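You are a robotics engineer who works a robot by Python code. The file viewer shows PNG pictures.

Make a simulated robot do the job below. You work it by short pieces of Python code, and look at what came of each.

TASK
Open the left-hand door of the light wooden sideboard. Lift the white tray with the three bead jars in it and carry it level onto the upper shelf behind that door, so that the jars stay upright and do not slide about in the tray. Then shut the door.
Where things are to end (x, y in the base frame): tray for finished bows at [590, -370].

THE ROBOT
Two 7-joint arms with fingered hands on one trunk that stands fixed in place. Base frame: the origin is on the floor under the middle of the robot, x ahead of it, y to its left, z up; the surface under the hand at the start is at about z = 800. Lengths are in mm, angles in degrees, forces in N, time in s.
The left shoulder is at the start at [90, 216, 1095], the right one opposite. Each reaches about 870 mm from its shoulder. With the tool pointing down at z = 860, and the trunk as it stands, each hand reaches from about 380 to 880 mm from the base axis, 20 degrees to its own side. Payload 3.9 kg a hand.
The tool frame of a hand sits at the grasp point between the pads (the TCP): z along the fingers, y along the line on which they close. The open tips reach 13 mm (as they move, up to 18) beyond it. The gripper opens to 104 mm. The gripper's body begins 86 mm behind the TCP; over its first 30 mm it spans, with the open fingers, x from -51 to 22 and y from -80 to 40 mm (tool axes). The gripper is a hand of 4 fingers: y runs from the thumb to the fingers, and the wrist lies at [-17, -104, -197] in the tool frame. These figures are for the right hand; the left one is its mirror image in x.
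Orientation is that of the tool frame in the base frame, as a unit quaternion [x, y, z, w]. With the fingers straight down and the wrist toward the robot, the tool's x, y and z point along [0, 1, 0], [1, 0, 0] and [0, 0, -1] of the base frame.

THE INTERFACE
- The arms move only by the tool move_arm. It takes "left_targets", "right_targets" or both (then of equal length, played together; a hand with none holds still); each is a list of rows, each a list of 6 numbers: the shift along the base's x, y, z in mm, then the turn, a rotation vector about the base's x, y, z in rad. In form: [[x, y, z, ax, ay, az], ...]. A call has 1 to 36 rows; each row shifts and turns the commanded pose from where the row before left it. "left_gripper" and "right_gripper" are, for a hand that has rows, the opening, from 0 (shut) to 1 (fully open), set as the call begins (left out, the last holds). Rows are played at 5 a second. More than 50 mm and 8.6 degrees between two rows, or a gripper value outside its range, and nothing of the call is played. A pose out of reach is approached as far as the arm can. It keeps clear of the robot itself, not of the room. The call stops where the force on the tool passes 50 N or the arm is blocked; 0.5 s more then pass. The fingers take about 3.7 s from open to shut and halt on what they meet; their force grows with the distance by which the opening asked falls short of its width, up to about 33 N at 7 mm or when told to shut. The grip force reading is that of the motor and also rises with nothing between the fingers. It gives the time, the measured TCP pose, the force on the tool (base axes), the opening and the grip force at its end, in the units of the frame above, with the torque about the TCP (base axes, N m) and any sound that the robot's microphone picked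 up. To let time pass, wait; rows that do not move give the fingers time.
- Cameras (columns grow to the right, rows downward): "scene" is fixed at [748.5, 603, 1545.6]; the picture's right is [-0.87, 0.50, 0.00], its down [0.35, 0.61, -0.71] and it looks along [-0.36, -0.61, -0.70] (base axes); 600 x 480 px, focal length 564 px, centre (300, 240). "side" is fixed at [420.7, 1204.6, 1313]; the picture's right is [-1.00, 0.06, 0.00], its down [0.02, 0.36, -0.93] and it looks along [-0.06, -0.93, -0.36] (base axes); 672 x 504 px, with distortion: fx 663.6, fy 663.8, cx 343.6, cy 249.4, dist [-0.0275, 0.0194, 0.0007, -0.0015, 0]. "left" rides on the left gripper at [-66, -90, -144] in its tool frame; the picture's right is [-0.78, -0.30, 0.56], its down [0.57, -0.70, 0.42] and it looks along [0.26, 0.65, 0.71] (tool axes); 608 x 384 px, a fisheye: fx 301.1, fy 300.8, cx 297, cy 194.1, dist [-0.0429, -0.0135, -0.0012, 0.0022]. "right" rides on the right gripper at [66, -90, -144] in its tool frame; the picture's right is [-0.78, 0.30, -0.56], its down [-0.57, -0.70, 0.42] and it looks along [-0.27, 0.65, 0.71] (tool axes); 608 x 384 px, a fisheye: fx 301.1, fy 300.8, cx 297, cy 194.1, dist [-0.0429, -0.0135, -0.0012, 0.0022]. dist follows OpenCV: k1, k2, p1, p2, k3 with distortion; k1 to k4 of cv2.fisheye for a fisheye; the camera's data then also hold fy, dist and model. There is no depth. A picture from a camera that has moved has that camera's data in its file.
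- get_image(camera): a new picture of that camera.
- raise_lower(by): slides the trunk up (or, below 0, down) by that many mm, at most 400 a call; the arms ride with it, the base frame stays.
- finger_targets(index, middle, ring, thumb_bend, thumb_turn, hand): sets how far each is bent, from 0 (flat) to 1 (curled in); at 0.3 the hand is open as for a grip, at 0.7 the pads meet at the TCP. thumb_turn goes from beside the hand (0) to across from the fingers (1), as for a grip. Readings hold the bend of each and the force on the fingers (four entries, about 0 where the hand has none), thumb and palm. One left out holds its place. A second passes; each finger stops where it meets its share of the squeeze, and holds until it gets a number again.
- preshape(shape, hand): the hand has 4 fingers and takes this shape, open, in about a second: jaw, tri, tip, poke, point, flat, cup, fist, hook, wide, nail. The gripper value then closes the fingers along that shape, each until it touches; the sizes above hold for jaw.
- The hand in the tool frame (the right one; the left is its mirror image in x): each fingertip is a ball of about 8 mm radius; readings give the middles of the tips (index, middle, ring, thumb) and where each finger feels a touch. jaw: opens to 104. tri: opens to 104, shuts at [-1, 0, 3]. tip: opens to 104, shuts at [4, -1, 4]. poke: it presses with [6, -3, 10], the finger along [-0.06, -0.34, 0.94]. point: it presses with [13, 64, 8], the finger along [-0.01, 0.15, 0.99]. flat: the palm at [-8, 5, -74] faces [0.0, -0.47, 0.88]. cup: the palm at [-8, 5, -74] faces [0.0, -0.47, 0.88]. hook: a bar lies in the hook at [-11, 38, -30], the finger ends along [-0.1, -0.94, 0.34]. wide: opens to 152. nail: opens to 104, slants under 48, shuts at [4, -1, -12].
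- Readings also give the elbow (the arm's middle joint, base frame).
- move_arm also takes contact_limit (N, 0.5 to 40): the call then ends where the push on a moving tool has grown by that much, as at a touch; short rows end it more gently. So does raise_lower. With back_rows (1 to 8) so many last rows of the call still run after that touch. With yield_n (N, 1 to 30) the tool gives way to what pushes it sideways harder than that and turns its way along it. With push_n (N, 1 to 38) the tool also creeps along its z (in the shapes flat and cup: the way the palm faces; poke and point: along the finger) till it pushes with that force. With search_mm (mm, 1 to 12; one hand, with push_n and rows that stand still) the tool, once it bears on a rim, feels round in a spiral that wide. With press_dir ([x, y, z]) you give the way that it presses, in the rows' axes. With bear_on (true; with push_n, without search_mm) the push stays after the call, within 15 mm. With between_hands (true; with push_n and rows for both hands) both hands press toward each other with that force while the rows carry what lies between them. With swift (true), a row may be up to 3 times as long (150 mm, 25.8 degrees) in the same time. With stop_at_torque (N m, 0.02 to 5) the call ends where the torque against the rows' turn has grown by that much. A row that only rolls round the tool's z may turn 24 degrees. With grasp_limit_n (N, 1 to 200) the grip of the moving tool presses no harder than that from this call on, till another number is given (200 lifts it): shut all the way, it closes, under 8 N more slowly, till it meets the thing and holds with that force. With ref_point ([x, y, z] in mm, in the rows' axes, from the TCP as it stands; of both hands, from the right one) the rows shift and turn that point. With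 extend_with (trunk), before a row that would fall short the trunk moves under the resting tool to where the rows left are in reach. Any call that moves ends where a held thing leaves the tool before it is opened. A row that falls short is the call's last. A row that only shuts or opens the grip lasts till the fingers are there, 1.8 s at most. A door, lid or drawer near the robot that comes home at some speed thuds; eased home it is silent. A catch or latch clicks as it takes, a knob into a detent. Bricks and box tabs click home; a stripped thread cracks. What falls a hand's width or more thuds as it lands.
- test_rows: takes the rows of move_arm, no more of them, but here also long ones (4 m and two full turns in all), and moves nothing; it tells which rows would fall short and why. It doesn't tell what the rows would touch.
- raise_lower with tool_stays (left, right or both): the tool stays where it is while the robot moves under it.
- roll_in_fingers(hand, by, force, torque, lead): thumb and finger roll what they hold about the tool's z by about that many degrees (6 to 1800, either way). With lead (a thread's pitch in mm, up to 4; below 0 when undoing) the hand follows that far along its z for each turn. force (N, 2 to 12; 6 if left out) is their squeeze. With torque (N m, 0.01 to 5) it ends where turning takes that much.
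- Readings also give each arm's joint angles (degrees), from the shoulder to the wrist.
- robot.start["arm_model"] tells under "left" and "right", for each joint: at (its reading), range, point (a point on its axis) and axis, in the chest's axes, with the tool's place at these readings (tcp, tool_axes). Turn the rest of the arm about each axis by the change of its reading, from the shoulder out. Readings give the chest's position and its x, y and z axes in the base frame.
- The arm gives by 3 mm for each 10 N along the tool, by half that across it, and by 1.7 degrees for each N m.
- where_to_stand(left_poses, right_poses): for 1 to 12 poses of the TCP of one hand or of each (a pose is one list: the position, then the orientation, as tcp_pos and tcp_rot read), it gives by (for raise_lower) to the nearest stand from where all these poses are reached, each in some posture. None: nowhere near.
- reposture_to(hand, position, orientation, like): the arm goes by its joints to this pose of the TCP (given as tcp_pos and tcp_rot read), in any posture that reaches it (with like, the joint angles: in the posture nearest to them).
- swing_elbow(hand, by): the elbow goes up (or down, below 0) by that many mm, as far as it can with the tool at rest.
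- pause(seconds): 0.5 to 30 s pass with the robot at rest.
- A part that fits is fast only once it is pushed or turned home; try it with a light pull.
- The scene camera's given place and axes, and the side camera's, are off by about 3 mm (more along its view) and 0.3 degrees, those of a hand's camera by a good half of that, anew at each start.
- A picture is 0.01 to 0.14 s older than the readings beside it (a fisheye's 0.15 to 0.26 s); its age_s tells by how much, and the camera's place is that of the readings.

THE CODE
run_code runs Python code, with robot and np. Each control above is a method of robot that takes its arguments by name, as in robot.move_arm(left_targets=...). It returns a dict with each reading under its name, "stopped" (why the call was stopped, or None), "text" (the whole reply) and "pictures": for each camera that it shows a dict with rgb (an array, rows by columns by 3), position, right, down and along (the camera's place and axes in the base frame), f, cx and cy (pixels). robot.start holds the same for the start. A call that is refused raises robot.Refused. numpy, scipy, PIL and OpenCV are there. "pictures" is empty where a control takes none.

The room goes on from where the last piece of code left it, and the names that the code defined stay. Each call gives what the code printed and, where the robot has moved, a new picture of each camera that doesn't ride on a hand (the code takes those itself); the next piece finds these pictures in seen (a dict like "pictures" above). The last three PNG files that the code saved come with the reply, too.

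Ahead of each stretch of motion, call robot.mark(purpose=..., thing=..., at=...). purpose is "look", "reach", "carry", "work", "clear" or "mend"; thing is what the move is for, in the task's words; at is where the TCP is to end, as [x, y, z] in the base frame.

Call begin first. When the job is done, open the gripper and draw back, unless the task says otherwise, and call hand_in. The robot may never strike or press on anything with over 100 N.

Request:
begin()

```text
The code runs in /workdir/runs/start0.
time: 0.0
left_tcp_pos: [588.5, 11.6, 1095.6]
left_tcp_rot: [0.706, 0.708, 0.0, 0.0]
left_contact_force: [0.9, 0.0, -0.1]
left_ft_torque: [0.02, -0.02, 0.02]
left_grip_width: 103.8
left_gripper_force: 0.0
left_shape: jaw
left_bend: [0.3, 0.3, 0.3, 0.3, 0.98]
left_finger forces: [0.0, 0.0, 0.0, 0.1, 0.0, 0.0]
left_fingertips: [[-12.3, 59.7, 3.7], [10.8, 60.4, 4.2], [35.1, 60.3, -0.4], [0.7, -59.7, 1.7]]
left_joint angles: [103.7, 50.5, -65.3, 82.7, -101.8, 87.9, -125.4]
left_elbow: [335.9, 325.5, 1202.9]
right_tcp_pos: [475.2, -375.9, 998.5]
right_tcp_rot: [0.707, 0.708, 0.0, 0.0]
right_contact_force: [-0.5, -0.3, -0.2]
right_ft_torque: [-0.03, 0.0, 0.03]
right_grip_width: 103.5
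right_gripper_force: 0.1
right_shape: jaw
right_bend: [0.3, 0.3, 0.3, 0.3, 0.98]
right_finger forces: [0.0, 0.0, 0.0, 0.0, 0.0, 0.0]
right_fingertips: [[11.6, 59.1, 3.3], [-11.1, 60.3, 3.6], [-35.2, 58.8, 0.6], [-0.3, -59.8, 1.1]]
right_joint angles: [0.3, 73.7, 26.0, 131.6, 72.4, -90.0, 33.0]
right_elbow: [96.4, -502.6, 999.6]
trunk travel left (down, up): [-523.0, 417.0]
chest position: [1.3, -0.3, 1070.5]
chest axes: [[1.0, 0.0004, -0.0002], [-0.0004, 1.0, 0.0001], [0.0002, -0.0001, 1.0]]
at 0 s; pictures: scene, side
```

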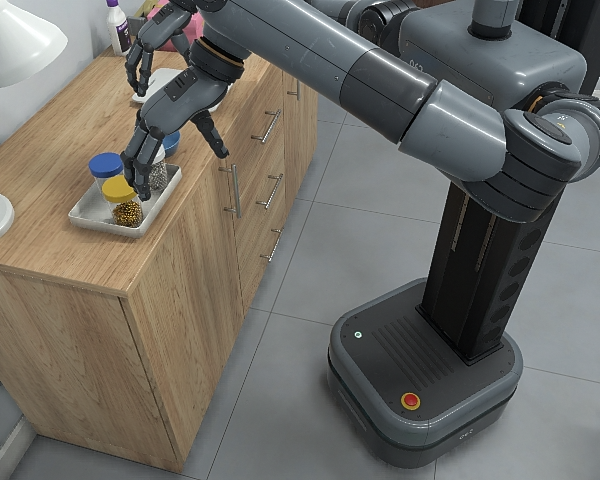

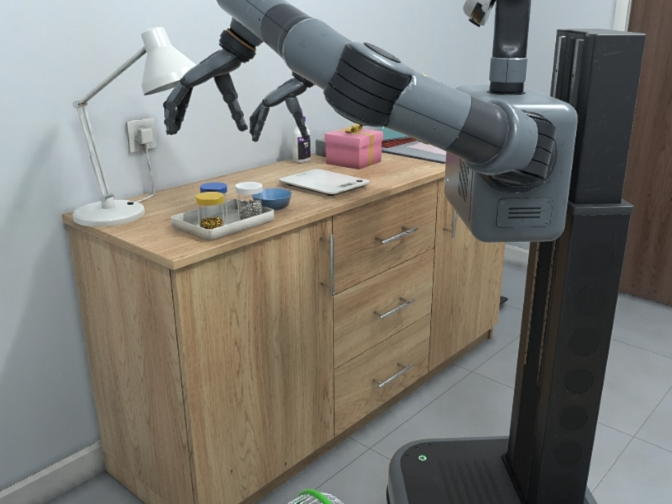

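```python
from PIL import Image
import cv2, json
print(robot.start.keys())
P={}
for c in ['scene','side','left','right']:
    r=robot.get_image(camera=c)
    p=r['pictures'][c]; P[c]=p
    print(c,{k:(v if k!='rgb' else v.shape) for k,v in p.items()})
def save(img,name,s=2,box=None):
    if box is not None:
        img=img[box[1]:box[3],box[0]:box[2]]
    Image.fromarray(img).resize((int(img.shape[1]*s),int(img.shape[0]*s)),Image.LANCZOS).save(name)
save(P['scene']['rgb'],'scene.png',2);save(P['side']['rgb'],'side.png',2)
save(np.vstack([P['left']['rgb'],P['right']['rgb']]),'hands.png',2)
print(robot.start['arm_model'])
```

```text
dict_keys(['stopped', 'text', 'time', 'left_tcp_pos', 'left_tcp_rot', 'left_contact_force', 'left_ft_torque', 'left_grip_width', 'left_gripper_force', 'left_shape', 'left_bend', 'left_finger forces', 'left_fingertips', 'left_joint angles', 'left_elbow', 'right_tcp_pos', 'right_tcp_rot', 'right_contact_force', 'right_ft_torque', 'right_grip_width', 'right_gripper_force', 'right_shape', 'right_bend', 'right_finger forces', 'right_fingertips', 'right_joint angles', 'right_elbow', 'trunk travel left (down, up)', 'chest position', 'chest axes', 'pictures', 'arm_model'])
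scene {'position': array([ 748.5,  603. , 1545.6]), 'right': array([-0.8654,  0.5011,  0.    ]), 'down': array([ 0.3531,  0.6098, -0.7095]), 'along': array([-0.3555, -0.614 , -0.7047]), 'f': 563.6, 'cx': 300.0, 'cy': 240.0, 'age_s': 0.118, 'rgb': (480, 600, 3)}
side {'position': array([ 420.7, 1204.6, 1313. ]), 'right': array([-0.9982,  0.0594,  0.    ]), 'down': array([ 0.0212,  0.3568, -0.9339]), 'along': array([-0.0555, -0.9323, -0.3574]), 'f': 663.6, 'cx': 343.6, 'cy': 249.4, 'fy': 663.8, 'dist': array([-0.0275,  0.0194,  0.0007, -0.0015,  0.    ]), 'model': 'radial', 'age_s': 0.104, 'rgb': (504, 672, 3)}
left {'position': array([ 498.4,  -54.6, 1239.5]), 'right': array([-0.2959, -0.7762, -0.5568]), 'down': array([-0.7014,  0.5722, -0.425 ]), 'along': array([ 0.6485,  0.2648, -0.7138]), 'f': 301.1, 'cx': 297.0, 'cy': 194.1, 'fy': 300.8, 'dist': array([-0.0429, -0.0135, -0.0012,  0.0022]), 'model': 'fisheye', 'age_s': 0.224, 'rgb': (384, 608, 3)}
right {'position': array([ 385.7, -311.1, 1141.9]), 'right': array([ 0.2969, -0.7752,  0.5577]), 'down': array([-0.7007, -0.5736, -0.4243]), 'along': array([ 0.6488, -0.2647, -0.7134]), 'f': 301.1, 'cx': 297.0, 'cy': 194.1, 'fy': 300.8, 'dist': array([-0.0429, -0.0135, -0.0012,  0.0022]), 'model': 'fisheye', 'age_s': 0.217, 'rgb': (384, 608, 3)}
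{'left': {'at': [103.72, 50.46, -65.31, 82.67, -101.83, 87.85, -125.43], 'range': [[-66.0, 170.0], [-23.0, 147.0], [-147.0, 147.0], [2.0, 144.0], [-164.0, 164.0], [-115.0, 115.0], [-172.0, 172.0]], 'point': [[69.8, 153.7, 0.1], [89.8, 215.7, 24.3], [160.2, 256.0, 54.8], [336.1, 324.0, 134.3], [411.6, 252.4, 178.4], [484.1, 28.0, 222.1], [517.2, 28.0, 178.2]], 'axis': [[0.0, -0.9554, -0.2954], [-0.2374, -0.287, 0.9281], [-0.8122, -0.4655, -0.3517], [0.4383, -0.0889, -0.8944], [-0.4856, 0.814, -0.3189], [0.6504, 0.5801, 0.4903], [-0.6019, -0.0001, 0.7986]], 'slides': [False, False, False, False, False, False, False], 'tcp': [588.5, 11.2, 25.6], 'tool_axes': [[-0.0005, 1.0, -0.0002], [1.0, 0.0005, 0.0], [0.0, -0.0002, -1.0]]}, 'right': {'at': [0.32, 73.66, 25.96, 131.61, 72.43, -90.02, 33.04], 'range': [[-66.0, 170.0], [-23.0, 147.0], [-147.0, 147.0], [2.0, 144.0], [-164.0, 164.0], [-115.0, 115.0], [-172.0, 172.0]], 'point': [[69.8, -153.4, 0.1], [69.9, -222.9, 0.1], [70.2, -306.2, -24.3], [97.6, -504.1, -68.5], [188.3, -468.2, -11.4], [370.1, -393.2, 125.8], [403.2, -393.2, 81.9]], 'axis': [[0.0, -0.9553, 0.2956], [-1.0, -0.0017, -0.0056], [0.0032, -0.9597, -0.2812], [-0.4421, -0.2535, 0.8604], [0.6686, 0.5463, 0.5045], [0.4366, -0.8376, 0.3284], [0.6017, 0.0004, -0.7987]], 'slides': [False, False, False, False, False, False, False], 'tcp': [474.5, -376.3, -70.8], 'tool_axes': [[-0.0014, 1.0, -0.0005], [1.0, 0.0014, -0.0001], [-0.0001, -0.0005, -1.0]]}}
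at 0 s; pictures: scene.png, side.png, hands.png
```

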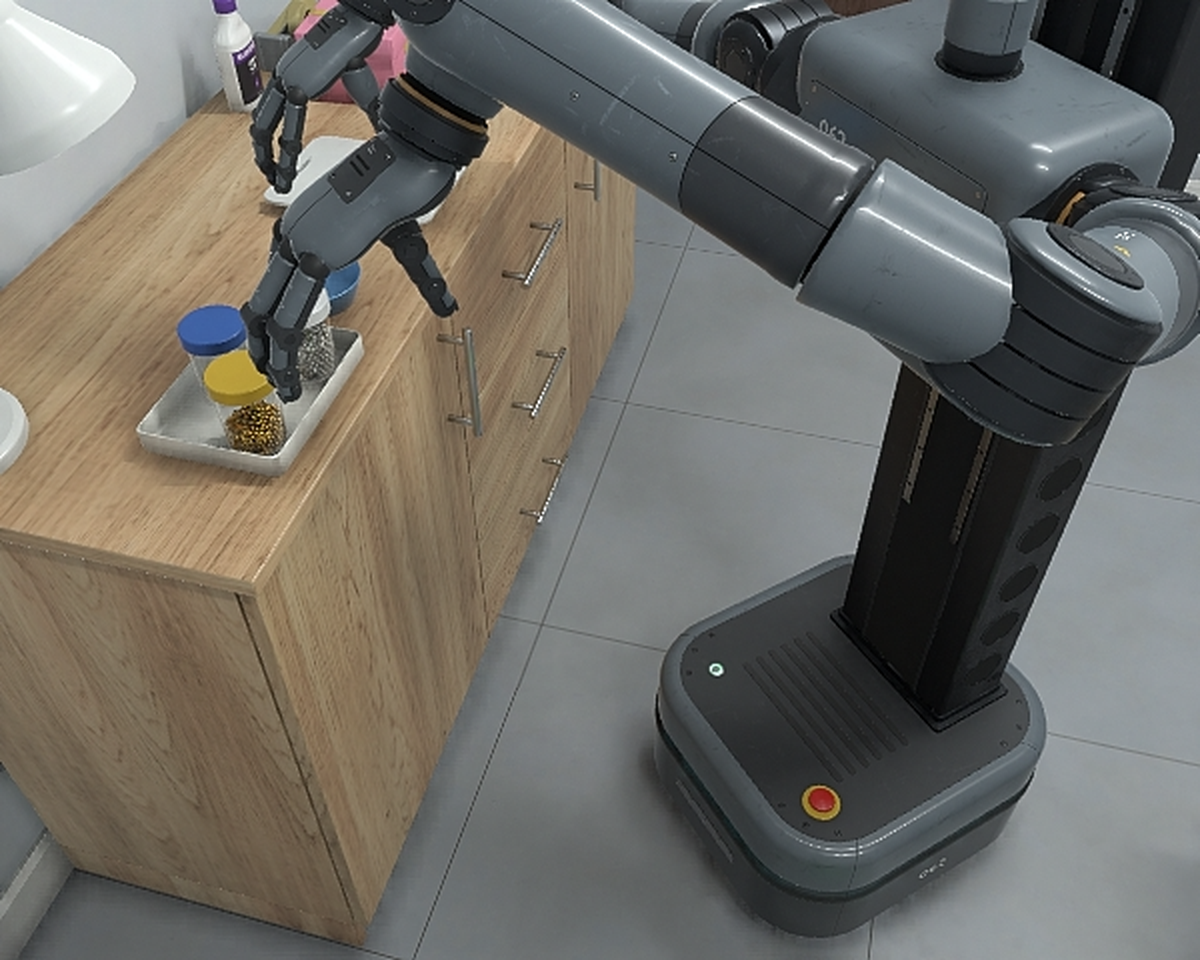

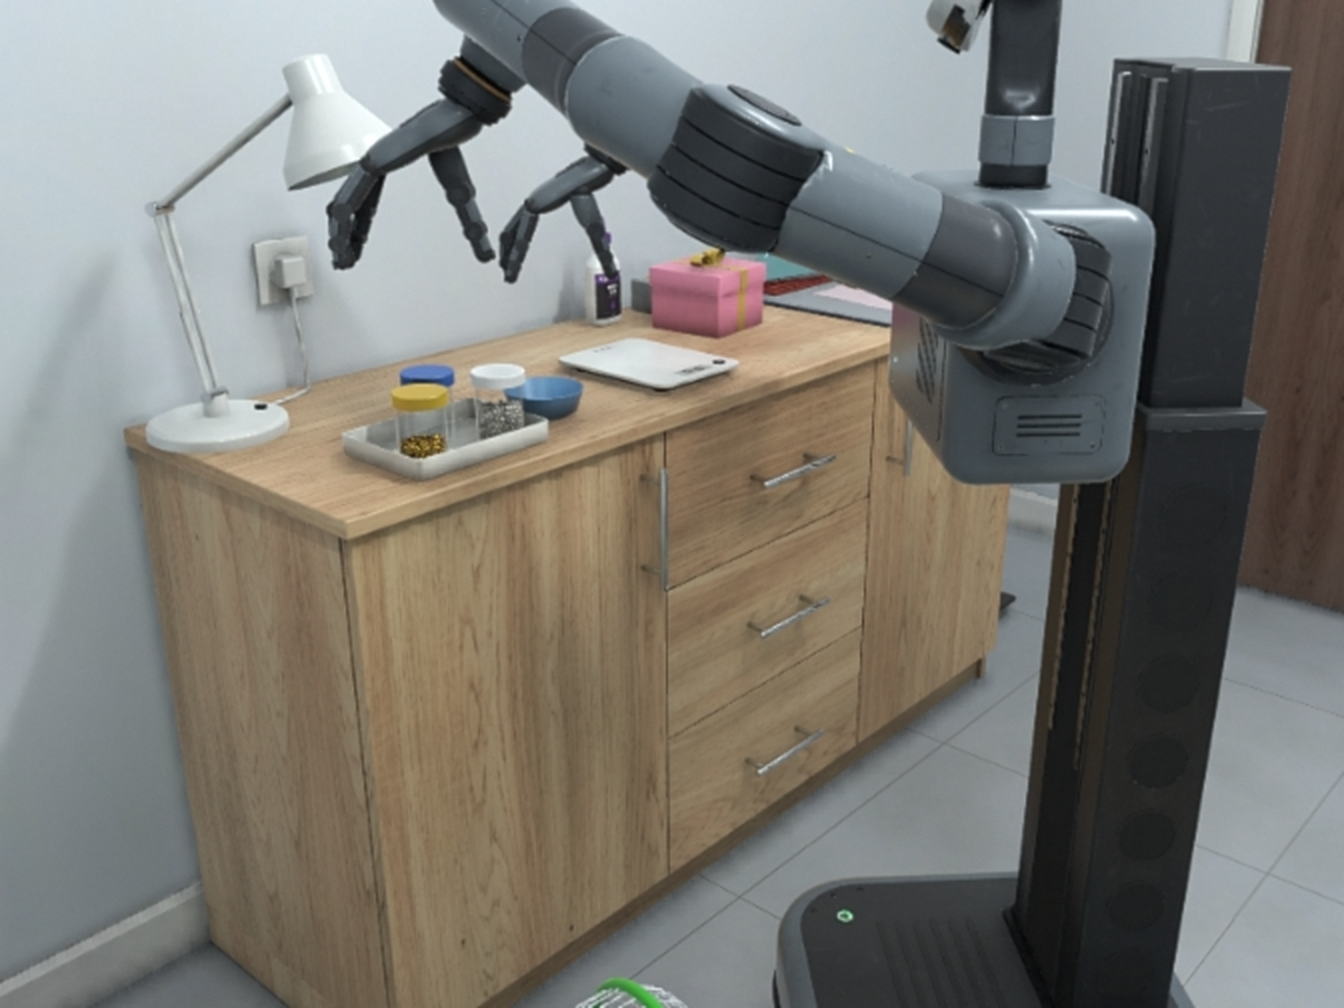

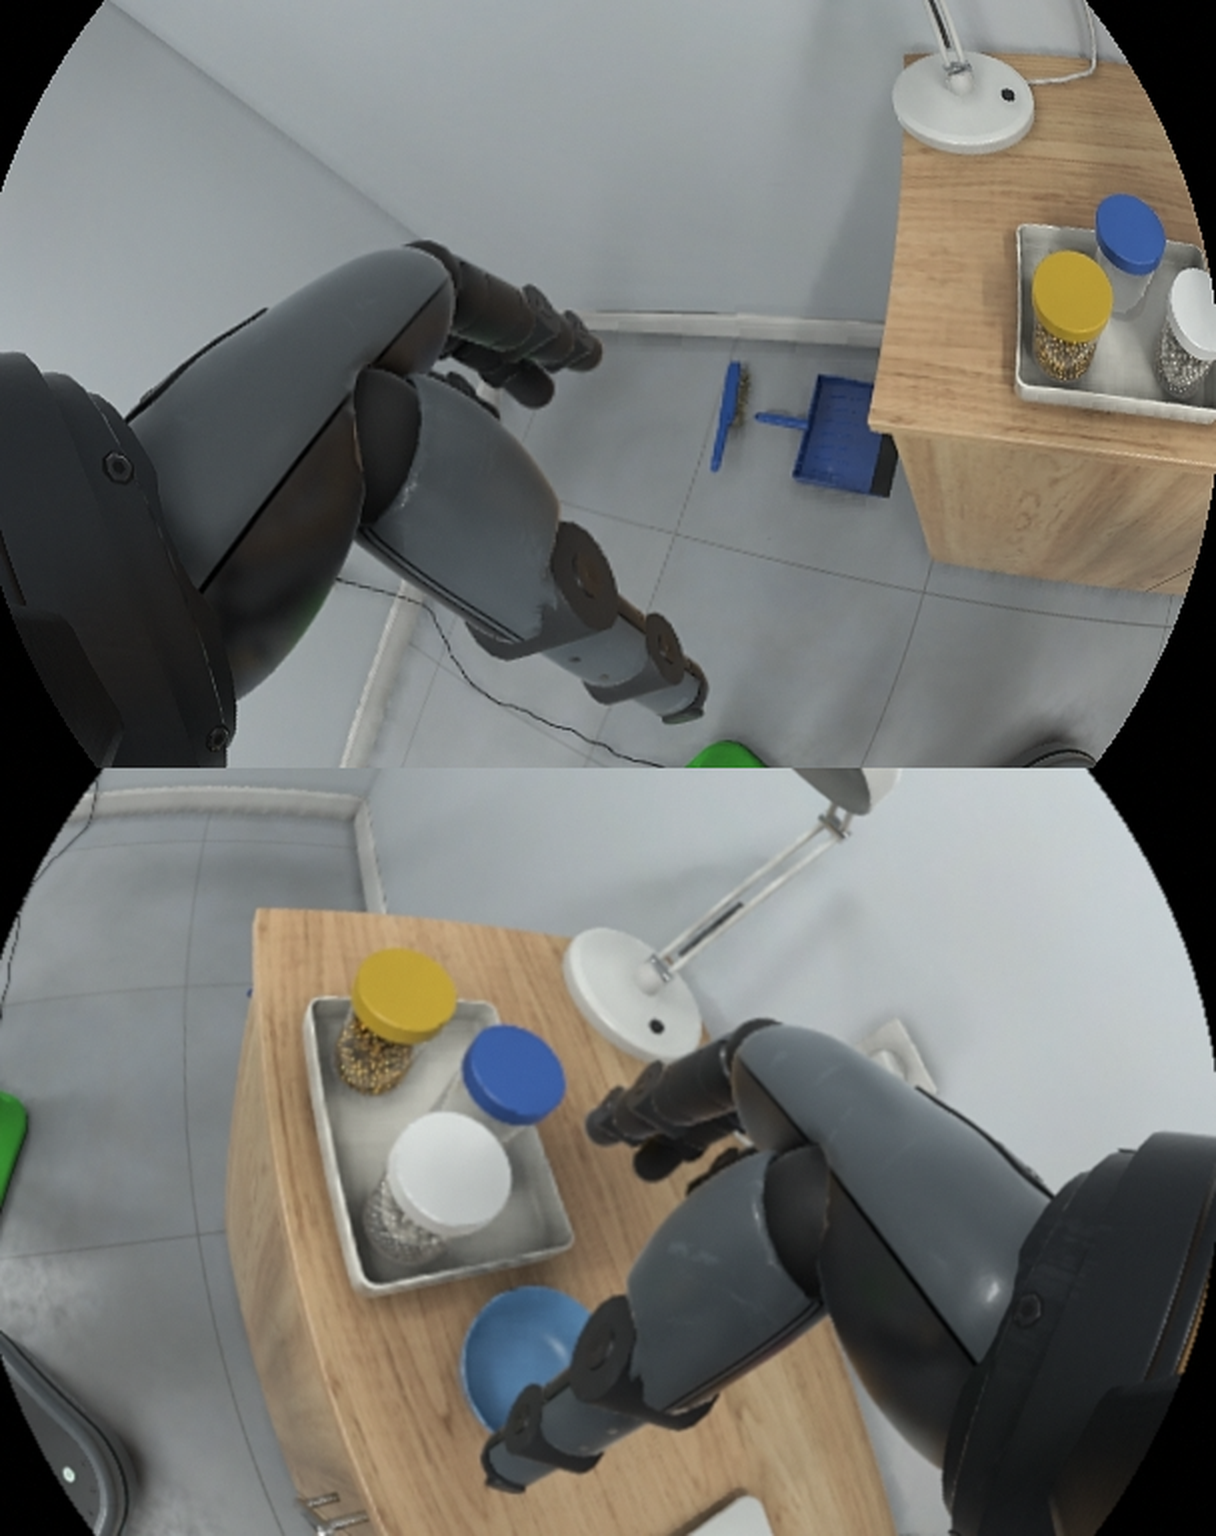

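```python
from scipy.spatial.transform import Rotation as Rot
from PIL import ImageDraw
np.set_printoptions(precision=2,suppress=True,linewidth=150)
def camR(p):
    R=np.array([p['right'],p['down'],p['along']],float)
    u,s,vt=np.linalg.svd(R); return u@vt
def K(p): return np.array([[p['f'],0,p['cx']],[0,p.get('fy',p['f']),p['cy']],[0,0,1.]])
def ray(p,uv):
    uv=np.array(uv,float).reshape(-1,1,2)
    if p.get('model')=='fisheye': n=cv2.fisheye.undistortPoints(uv,K(p),np.array(p['dist'],float))
    elif p.get('model')=='radial': n=cv2.undistortPoints(uv,K(p),np.array(p['dist'],float))
    else: n=(uv-[p['cx'],p['cy']])/p['f']
    n=n.reshape(2); d=camR(p).T@np.array([n[0],n[1],1]); return np.array(p['position'],float),d/np.linalg.norm(d)
def proj(p,X):
    X=np.array(X,float).reshape(-1,3); c=(X-p['position'])@camR(p).T
    if p.get('model')=='fisheye':
        r=np.hypot(c[:,0],c[:,1]); th=np.arctan2(r,c[:,2]); k=p['dist']
        td=th*(1+k[0]*th**2+k[1]*th**4+k[2]*th**6+k[3]*th**8)
        return np.c_[p['f']*td*c[:,0]/r+p['cx'],p['fy']*td*c[:,1]/r+p['cy']]
    d=np.array(p['dist'],float) if 'dist' in p else np.zeros(5)
    return cv2.projectPoints(c,np.zeros(3),np.zeros(3),K(p),d)[0].reshape(-1,2)
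def onz(p,uv,z):
    o,d=ray(p,uv); return o+d*(z-o[2])/d[2]
def onplane(p,uv,p0,n):
    o,d=ray(p,uv); return o+d*np.dot(np.array(p0)-o,n)/np.dot(d,n)
def tri(*obs):
    A=np.zeros((3,3));b=np.zeros(3);rs=[]
    for p,uv in obs:
        o,d=ray(p,uv);M=np.eye(3)-np.outer(d,d);A+=M;b+=M@o;rs.append((o,M))
    X=np.linalg.solve(A,b); return X,[round(float(np.linalg.norm(M@(X-o))),1) for o,M in rs]
def crop(p,box,s,name=None,pts=None,lines=None,grid=10):
    img=p['rgb'][box[1]:box[3],box[0]:box[2]]
    im=Image.fromarray(img).resize((int(img.shape[1]*s),int(img.shape[0]*s)),Image.BICUBIC)
    d=ImageDraw.Draw(im)
    f=lambda u,v:((u-box[0]+.5)*s,(v-box[1]+.5)*s)
    if grid:
        for u in range(-(-box[0]//grid)*grid,box[2],grid):
            x=f(u,0)[0]; d.line([(x,0),(x,6)],fill='red'); d.text((x-8,7),str(u),fill='red')
        for v in range(-(-box[1]//grid)*grid,box[3],grid):
            y=f(0,v)[1]; d.line([(0,y),(6,y)],fill='red'); d.text((8,y-5),str(v),fill='red')
    if pts is not None:
        for u,v in proj(p,pts):
            x,y=f(u,v); d.ellipse([x-2,y-2,x+2,y+2],outline='magenta')
    if lines is not None:
        for L in lines:
            L=np.array(L,float); Q=np.vstack([np.linspace(L[i],L[i+1],10) for i in range(len(L)-1)])
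            d.line([f(u,v) for u,v in proj(p,Q)],fill=(0,255,0),width=1)
    if name: im.save(name)
    return im
def avg(c,n=6):
    ps=[robot.get_image(camera=c)['pictures'][c] for i in range(n)]
    p=dict(ps[-1]); p['rgb']=np.mean([q['rgb'].astype(float) for q in ps],0).round().astype(np.uint8); return p
P0={c:avg(c,3) for c in P}
crop(P0['scene'],(50,120,260,320),6,'a.png')
crop(P0['side'],(150,160,350,310),6,'b.png')
crop(P0['right'],(100,50,320,384),4,'c.png')
```

```text
at 0 s; pictures: a.png, b.png, c.png
```

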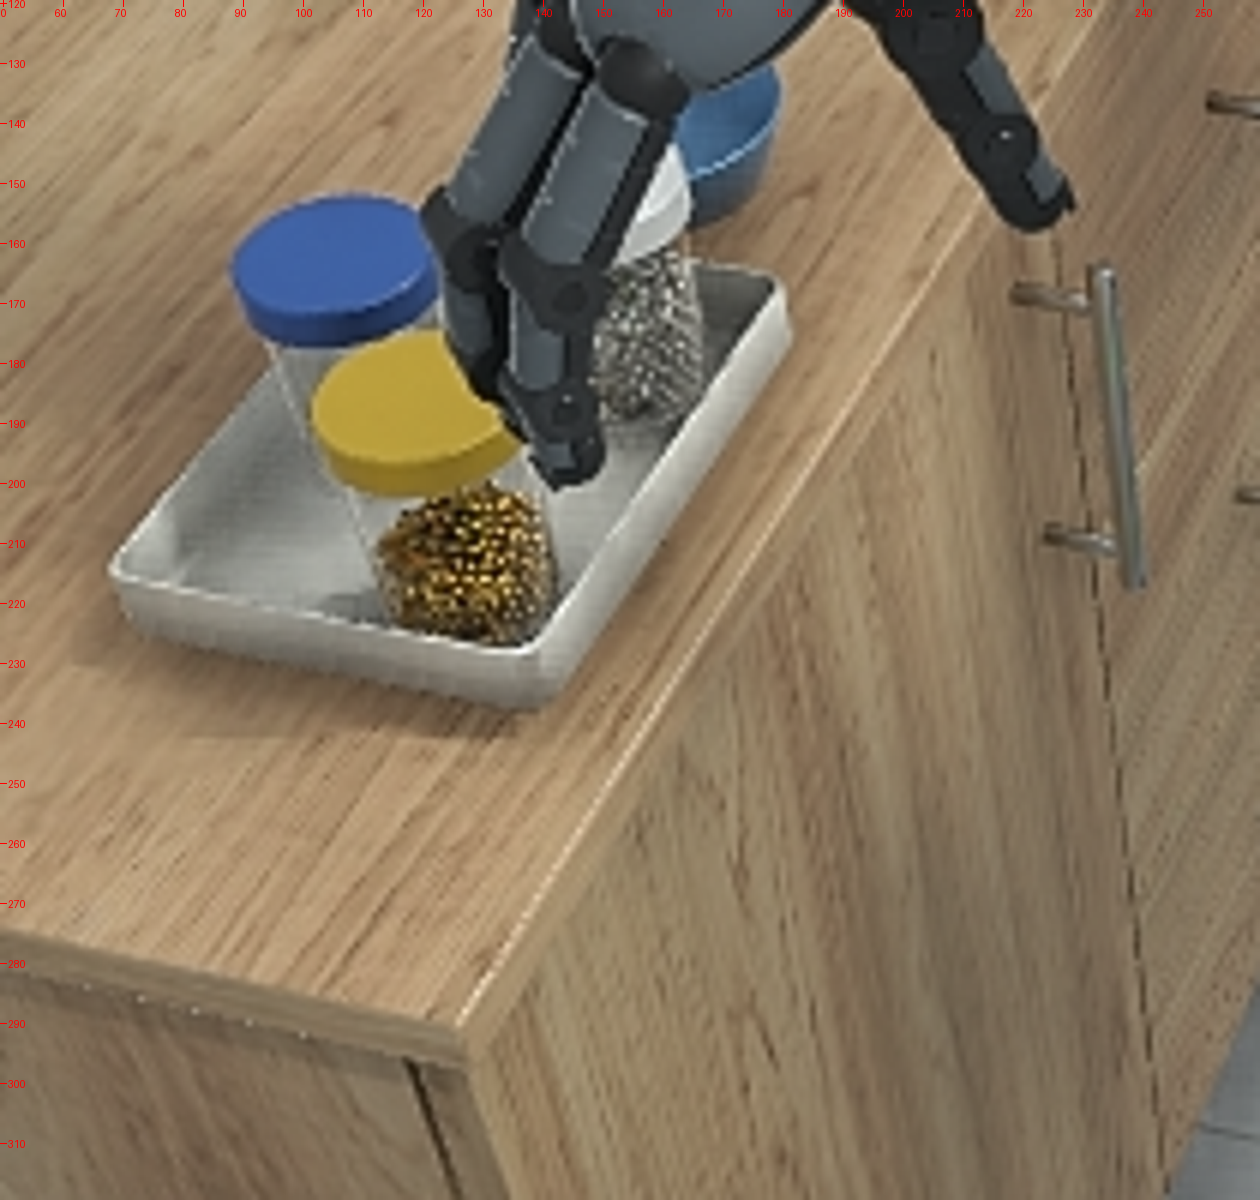

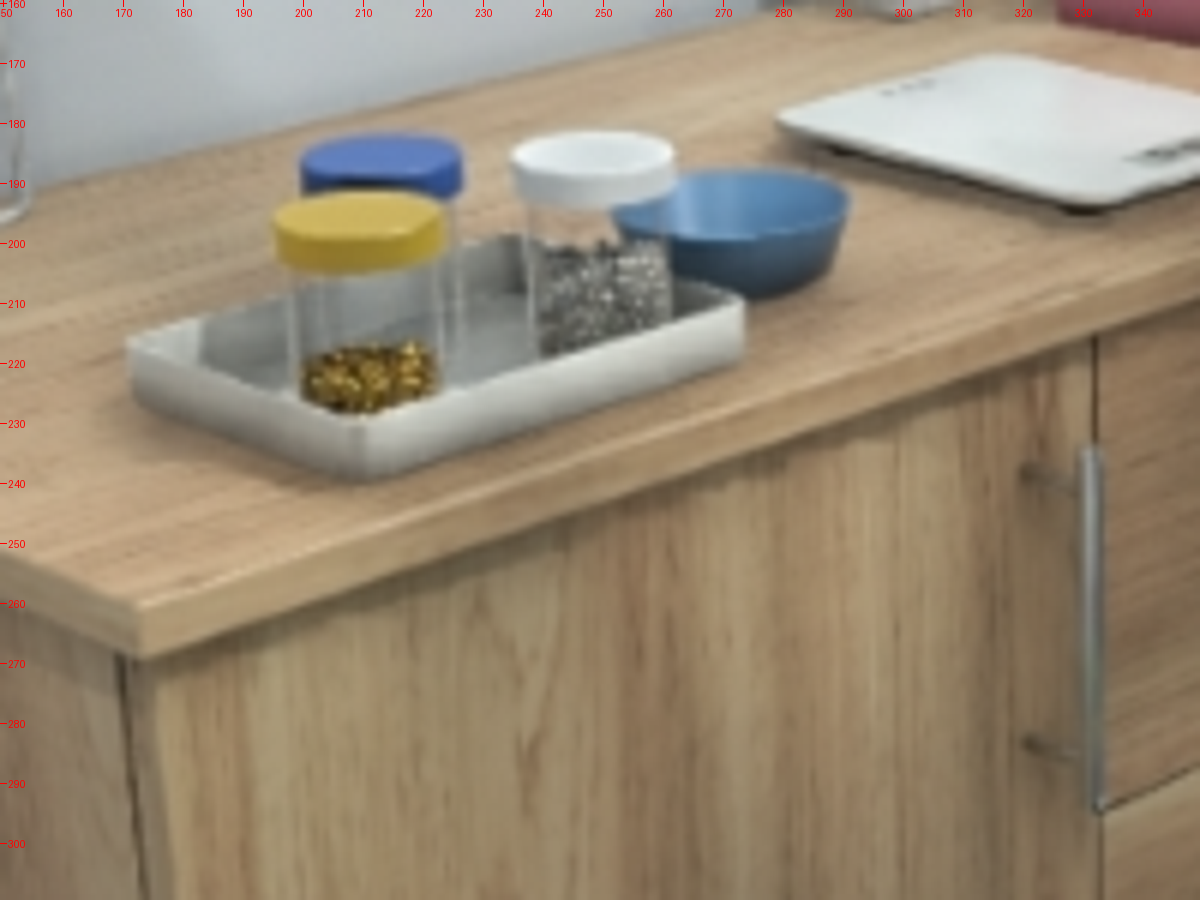

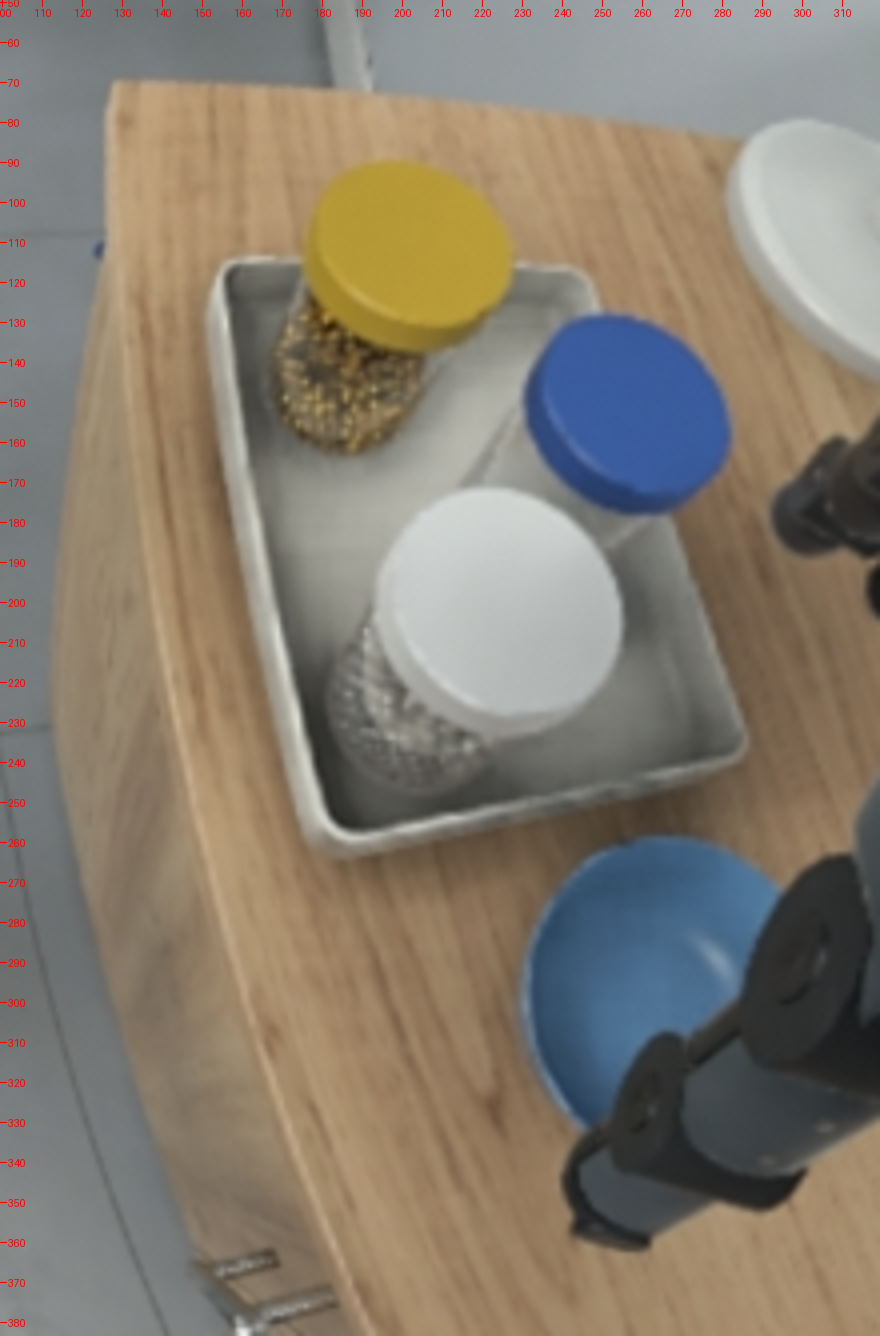

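```python
sc,sd,cl,cr=[P0[c] for c in ['scene','side','left','right']]
def px(x,y,box,s): return (x/s-.5+box[0],y/s-.5+box[1])
A=lambda x,y:(sc,px(x,y,(50,120),6)); B=lambda x,y:(sd,px(x,y,(150,160),6)); C=lambda x,y:(cr,px(x,y,(100,50),4))
print('top corner',tri(A(458,1026),B(138,606),C(114,82),(cl,(435,211))))
print('yellow',tri(A(416,398),B(360,215),C(410,243)))
print('blue',tri(A(333,254),B(382,155),C(634,405)))
print('white',tri(B(594,152),C(503,603)))
print('handle top',tri(A(1101,270),B(1091,450)))
print('handle bot',tri(A(1133,583),B(1094,810)))
print('post top',tri(A(1018,293),B(1026,472)))
print('post bot',tri(A(1050,536),B(1028,742)))
print('post top',tri(A(1018,293),B(1026,472),C(335,1297)))
print('post bot',tri(A(1050,536),B(1028,742),C(273,1257)))
print('tray FL',tri(A(535,650),B(362,422),C(226,264)))
print('tray BL',tri(A(112,574),B(130,345),C(584,273)))
print('tray FR',tri(A(778,280),B(742,298),C(335,838)))
print('tray BR',tri(B(515,236),C(743,750)))
print('door gap top',tri(A(1055,235),B(1096,340)))
crop(cl,(420,0,608,300),5,'a.png')
crop(sc,(150,200,330,480),5,'b.png')
crop(sd,(80,250,480,504),3.5,'c.png',grid=20)
```

```text
top corner (array([695.99, -90.82, 799.92]), [2.3, 3.1, 1.0, 1.8])
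yellow (array([ 635.01, -255.67,  889.82]), [1.1, 2.9, 2.1])
blue (array([ 636.41, -338.76,  890.29]), [1.5, 3.4, 2.4])
white (array([ 553.67, -337.25,  890.23]), [2.7, 2.7])
handle top (array([ 356.15, -387.5 ,  744.97]), [1.5, 1.5])
handle bot (array([ 355.01, -392.64,  575.09]), [2.3, 2.3])
post top (array([ 382.78, -411.65,  727.3 ]), [2.1, 2.1])
post bot (array([ 383.24, -409.49,  601.22]), [2.4, 2.4])
post top (array([ 381.38, -416.  ,  725.  ]), [1.7, 3.0, 1.4])
post bot (array([ 382.29, -415.04,  597.89]), [2.7, 2.8, 0.7])
tray FL (array([ 631.83, -199.02,  828.74]), [3.4, 2.3, 1.7])
tray BL (array([ 734.92, -299.87,  827.71]), [2.5, 2.3, 0.8])
tray FR (array([ 496.77, -335.38,  829.87]), [1.5, 2.9, 1.6])
tray BR (array([ 598.84, -436.48,  827.61]), [1.2, 1.2])
door gap top (array([ 366.24, -376.6 ,  787.67]), [13.9, 13.9])
at 0 s; pictures: a.png, b.png, c.png
```

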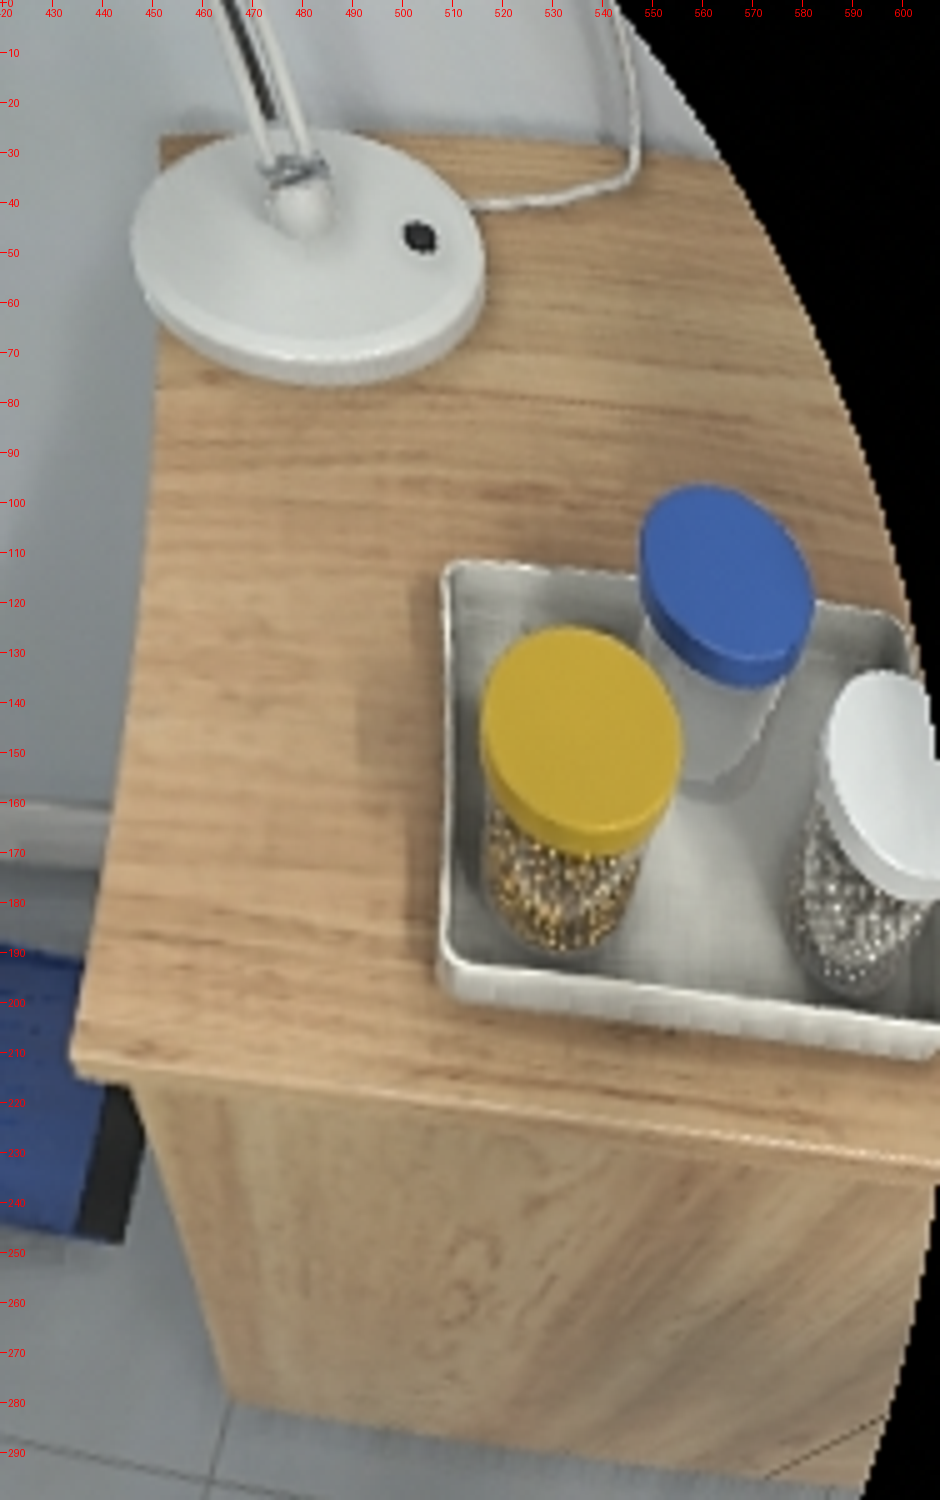

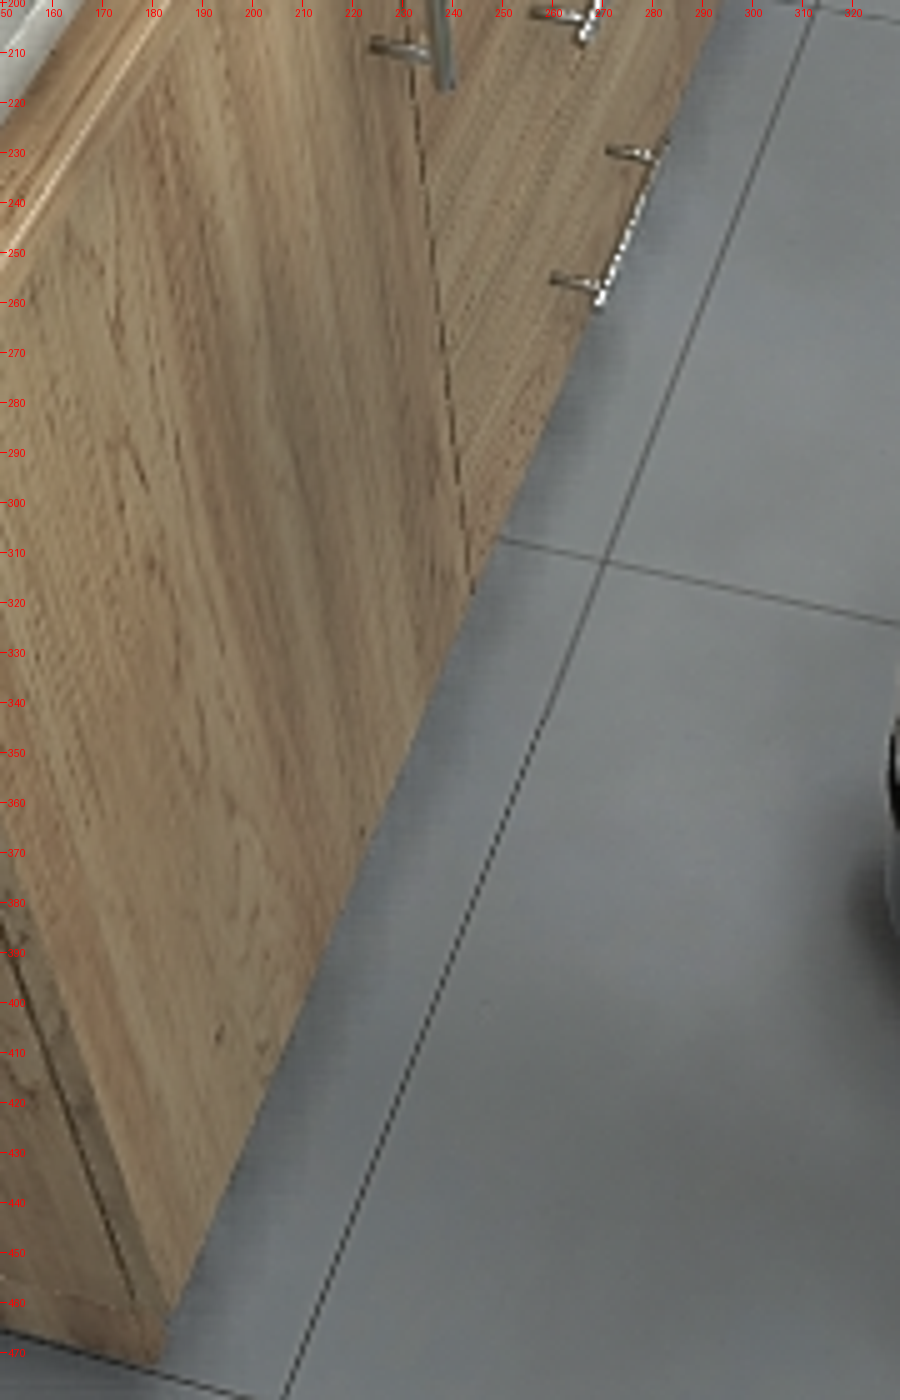

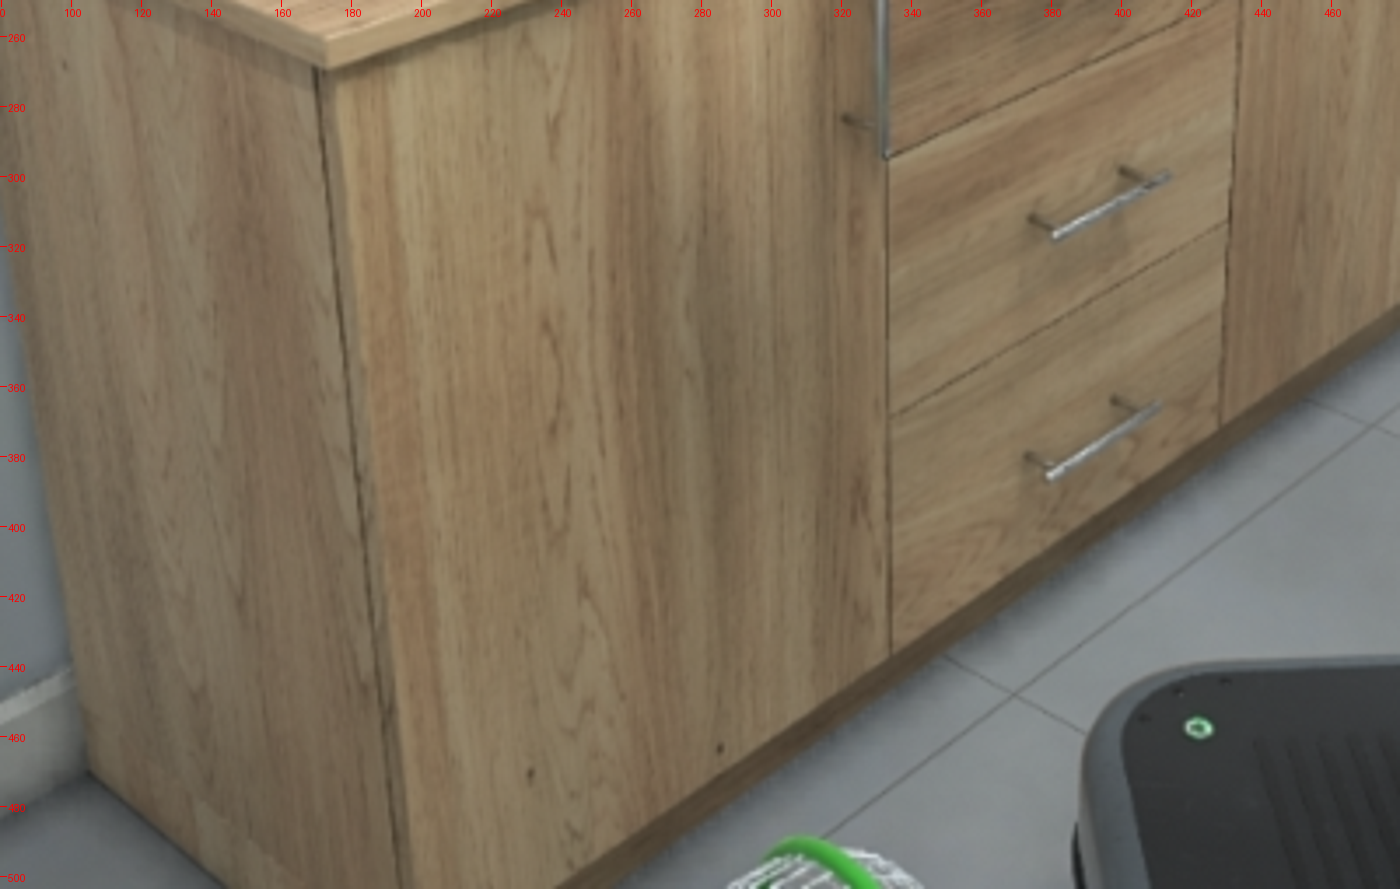

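```python
L_=lambda x,y:(cl,px(x,y,(420,0),5)); A2=lambda x,y:(sc,px(x,y,(150,200),5)); B2=lambda x,y:(sd,px(x,y,(80,250),3.5))
O=np.array([696.,-91,0]); U=np.array([-1,-1,0])/2**.5; V=np.array([1,-1,0])/2**.5; Z=np.array([0,0,1.])
def S(X): X=np.array(X,float)-O; return np.stack([X@U,X@V,X@Z],-1)
def W(u,v=None,z=None):
    if v is None:
        a=np.array(u,float); return O+a[...,0:1]*U+a[...,1:2]*V+a[...,2:3]*Z
    return O+u*U+v*V+z*Z
print('front edge')
for o in [A(458,1026),A(700,640),A(1090,30),B(138,606),B(700,420),B(1190,255),L_(72,1055),L_(900,1160),C(114,82),C(165,690),C(355,1300)]:
    print(S(onz(*o,800)))
print('left edge')
for o in [A(0,930),L_(160,137),C(730,140),B(0,552)]: print(S(onz(*o,800)))
print('door bottom right',S(tri(A2(473,595),B2(890,655))[0]))
for v in [5,8,11]:
  print(v,'door pts',[S(onplane(*o,W(0,v,0),V)) for o in [A2(473,595),B2(890,655),A2(160,1364),A(470,1075),B(158,680),B(1096,340),L_(228,1400)]])
print('gap',[S(onplane(*o,W(10,0,0),U)) for o in [A(412,1065),A2(133,1305),B(122,660),B2(402,880)]])
print('green floor',onz(cl,(362,372),30),onz(cr,(10,170),30))
for z in [200,300,350,400,450,500]: print(z,onz(sd,(309,490),z))
print('base led',tri((sc,(357.7,334.3)),B2(1198,727)))
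for uv in [(329,350),(333,325),(340,316),(335,372),(380,425),(425,278)]: print(onz(sc,uv,170))
```

```text
front edge
[  1.02  -2.22 800.  ]
[167.66  -1.57 800.  ]
[530.17  -3.03 800.  ]
[ -2.54   1.77 800.  ]
[258.14   1.7  800.  ]
[552.26   4.75 800.  ]
[ -0.86   1.73 800.  ]
[303.16   0.06 800.  ]
[ -0.04  -1.2  800.  ]
[256.68  -2.16 800.  ]
[441.92  -0.72 800.  ]
left edge
[ -0.25 145.5  800.  ]
[ -0.49 486.71 800.  ]
[  0.15 314.1  800.  ]
[ -4.93  82.55 800.  ]
door bottom right [500.42   9.55  78.9 ]
5 door pts [array([495.28,   5.  ,  91.  ]), array([491.78,   5.  ,  83.85]), array([-10.83,   5.  ,  75.77]), array([  7.62,   5.  , 767.81]), array([  4.65,   5.  , 769.05]), array([490.65,   5.  , 775.39]), array([ 14.17,   5.  , 156.63])]
8 door pts [array([501.97,   8.  ,  81.48]), array([495.05,   8.  ,  80.55]), array([-7.45,  8.  , 66.15]), array([ 11.12,   8.  , 762.72]), array([  6.6 ,   8.  , 767.59]), array([493.91,   8.  , 773.94]), array([ 12.41,   8.  , 137.58])]
11 door pts [array([508.67,  11.  ,  71.97]), array([498.31,  11.  ,  77.24]), array([-4.07, 11.  , 56.54]), array([ 14.63,  11.  , 757.63]), array([  8.55,  11.  , 766.13]), array([497.17,  11.  , 772.5 ]), array([ 10.66,  11.  , 118.52])]
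gap [array([ 10.  ,  26.36, 762.95]), array([10.  , 27.34, 88.31]), array([ 10.  ,  34.69, 766.73]), array([ 10.  ,  31.32, 147.91])]
green floor [581.57 435.2   30.  ] [577.35 445.81  30.  ]
200 [427.42 -82.5  200.  ]
300 [426.81  33.15 300.  ]
350 [426.51  90.97 350.  ]
400 [426.21 148.79 400.  ]
450 [425.91 206.61 450.  ]
500 [425.61 264.43 500.  ]
base led (array([ 148.07, -116.72,  257.41]), [1.8, 1.8])
[ 208.27 -162.49  170.  ]
[ 150.37 -231.99  170.  ]
[ 113.74 -249.85  170.  ]
[232.67 -92.12 170.  ]
[216.73 100.19 170.  ]
[-208.71 -241.08  170.  ]
at 0 s; pictures: none, as the robot has not moved
```

```python
AM=robot.start['arm_model']
def fk(h,q,chest=np.array([1.3,-.3,1070.5])):
    m=AM[h]; R=np.eye(3); t=np.zeros(3); pts=[];axs=[]
    for i in range(7):
        p=np.array(m['point'][i]);a=np.array(m['axis'][i]);a=a/np.linalg.norm(a)
        pts.append(R@p+t+chest);axs.append(R@a)
        Ri=Rot.from_rotvec(a*np.radians(q[i]-m['at'][i])).as_matrix()
        t=t+R@(p-Ri@p);R=R@Ri
    return R@np.array(m['tcp'])+t+chest,R@np.array(m['tool_axes']).T,np.array(pts),np.array(axs)
st=robot.start
for h in ['left','right']:
    p,R,pts,axs=fk(h,st[h+'_joint angles']);print(p,pts,np.linalg.norm(pts[3]-pts[1]),np.linalg.norm(pts[5]-pts[3]))
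    p,R,pts,axs=fk(h,[0,0,0,2,0,0,0]);print(p,R,pts,np.linalg.norm(pts[5]-pts[1]))
def pose(r,h): return np.array(r[h+'_tcp_pos'],float),Rot.from_quat(r[h+'_tcp_rot'])
def rows_from(p0,R0,path):
    rows=[]
    for p,R in path:
        rows.append(list(map(float,np.r_[p-p0,(R*R0.inv()).as_rotvec()])));p0,R0=p,R
    return rows
def Rxyz(x,y,z): return Rot.from_matrix(np.array([x,y,z],float).T)
def Rz(d): return Rot.from_rotvec([0,0,np.radians(d)])
def Ra(a,d): return Rot.from_rotvec(np.array(a,float)*np.radians(d))
Rl=Rxyz(-Z,-U,V)
r=robot.test_rows(left_targets=rows_from(*pose(st,'left'),[(W(452,-100,700),Rz(-30)*Ra(U,-35)*Rl),(W(452,-25,660),Rz(-30)*Ra(U,-35)*Rl)]))
print(r, (Ra(U,-35)*Rl).as_matrix())
```

```text
[ 589.61   11.22 1096.  ] [[  71.1   153.4  1070.6 ]
 [  91.1   215.4  1094.79]
 [ 161.48  255.76 1125.28]
 [ 337.33  323.91 1204.75]
 [ 412.85  252.33 1248.85]
 [ 485.38   27.94 1292.6 ]
 [ 518.44   27.97 1248.66]] 290.676074172327 342.38639638035846
[ 55.87 267.62 218.95] [[ 0.    0.82 -0.57]
 [ 1.   -0.    0.  ]
 [-0.   -0.57 -0.82]] [[  71.1   153.4  1070.6 ]
 [  71.03  222.9  1070.56]
 [  71.07  222.85  983.89]
 [ 100.93  222.88  781.43]
 [  74.93  222.86  671.44]
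 [  83.08  284.43  439.79]
 [  85.    284.42  384.84]] 633.876228563184
[ 475.88 -376.91 1000.01] [[  71.1  -153.7  1070.6 ]
 [  71.19 -223.2  1070.6 ]
 [  71.48 -306.52 1046.26]
 [  98.83 -504.46 1002.21]
 [ 189.53 -468.56 1059.31]
 [ 371.3  -393.56 1196.54]
 [ 404.44 -393.62 1152.67]] 290.76913498599686 352.5719289712163
[  56.18 -268.12  218.81] [[-0.    0.82 -0.57]
 [ 1.    0.   -0.  ]
 [-0.   -0.57 -0.82]] [[  71.1  -153.7  1070.6 ]
 [  71.09 -223.2  1070.6 ]
 [  71.13 -223.22  983.8 ]
 [ 101.03 -223.29  781.38]
 [  75.18 -223.24  671.34]
 [  83.38 -284.9   439.76]
 [  85.31 -284.95  384.81]] 633.9721697013606
{'stopped': None, 'text': "left hand would fall short: row 1, 2 (row 1: the arm would meet the robot's body; short by 36.0 mm and 3.0 degrees; the last pose is in reach with the trunk moved by -300.0 mm; with extend_with the robot looks for a place from which the rows are in reach)\nleft fingertips at the last pose, as now bent (base frame): [[418.0, -387.0, 668.0], [416.0, -375.0, 649.0], [412.0, -359.0, 632.0], [301.0, -410.0, 659.0]]", 'left hand would fall short': "row 1, 2 (row 1: the arm would meet the robot's body; short by 36.0 mm and 3.0 degrees; the last pose is in reach with the trunk moved by -300.0 mm; with extend_with the robot looks for a place from which the rows are in reach)", 'left fingertips at the last pose, as now bent (base frame)': [[418.0, -387.0, 668.0], [416.0, -375.0, 649.0], [412.0, -359.0, 632.0], [301.0, -410.0, 659.0]], 'pictures': {}} [[-0.41  0.71  0.58]
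 [ 0.41  0.71 -0.58]
 [-0.82  0.   -0.57]]
at 0 s; pictures: scene, side
```

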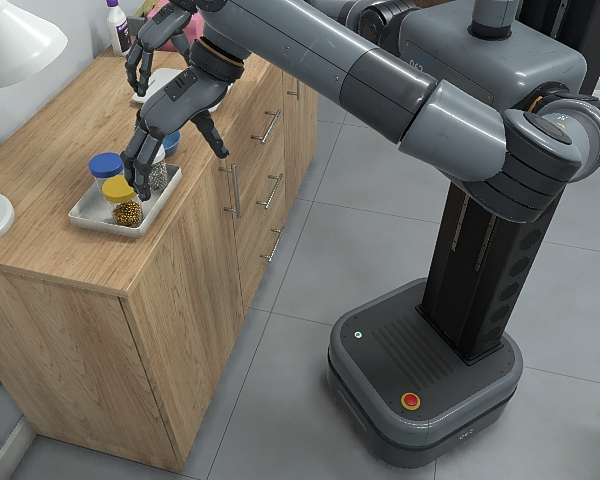

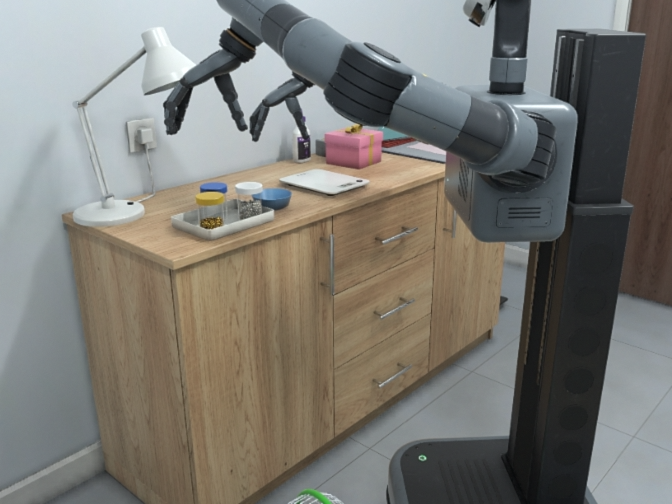

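```python
crop(sc,(310,260,540,480),5,'a.png')
crop(sd,(270,420,620,504),4,'b.png',grid=20)
im1=crop(cr,(0,140,140,384),4);im2=crop(cl,(320,280,600,384),4,grid=20)
im=Image.new('RGB',(im1.width+im2.width,im1.height));im.paste(im1,(0,0));im.paste(im2,(im1.width,0));im.save('c.png')
```

```text
at 0 s; pictures: a.png, b.png, c.png
```

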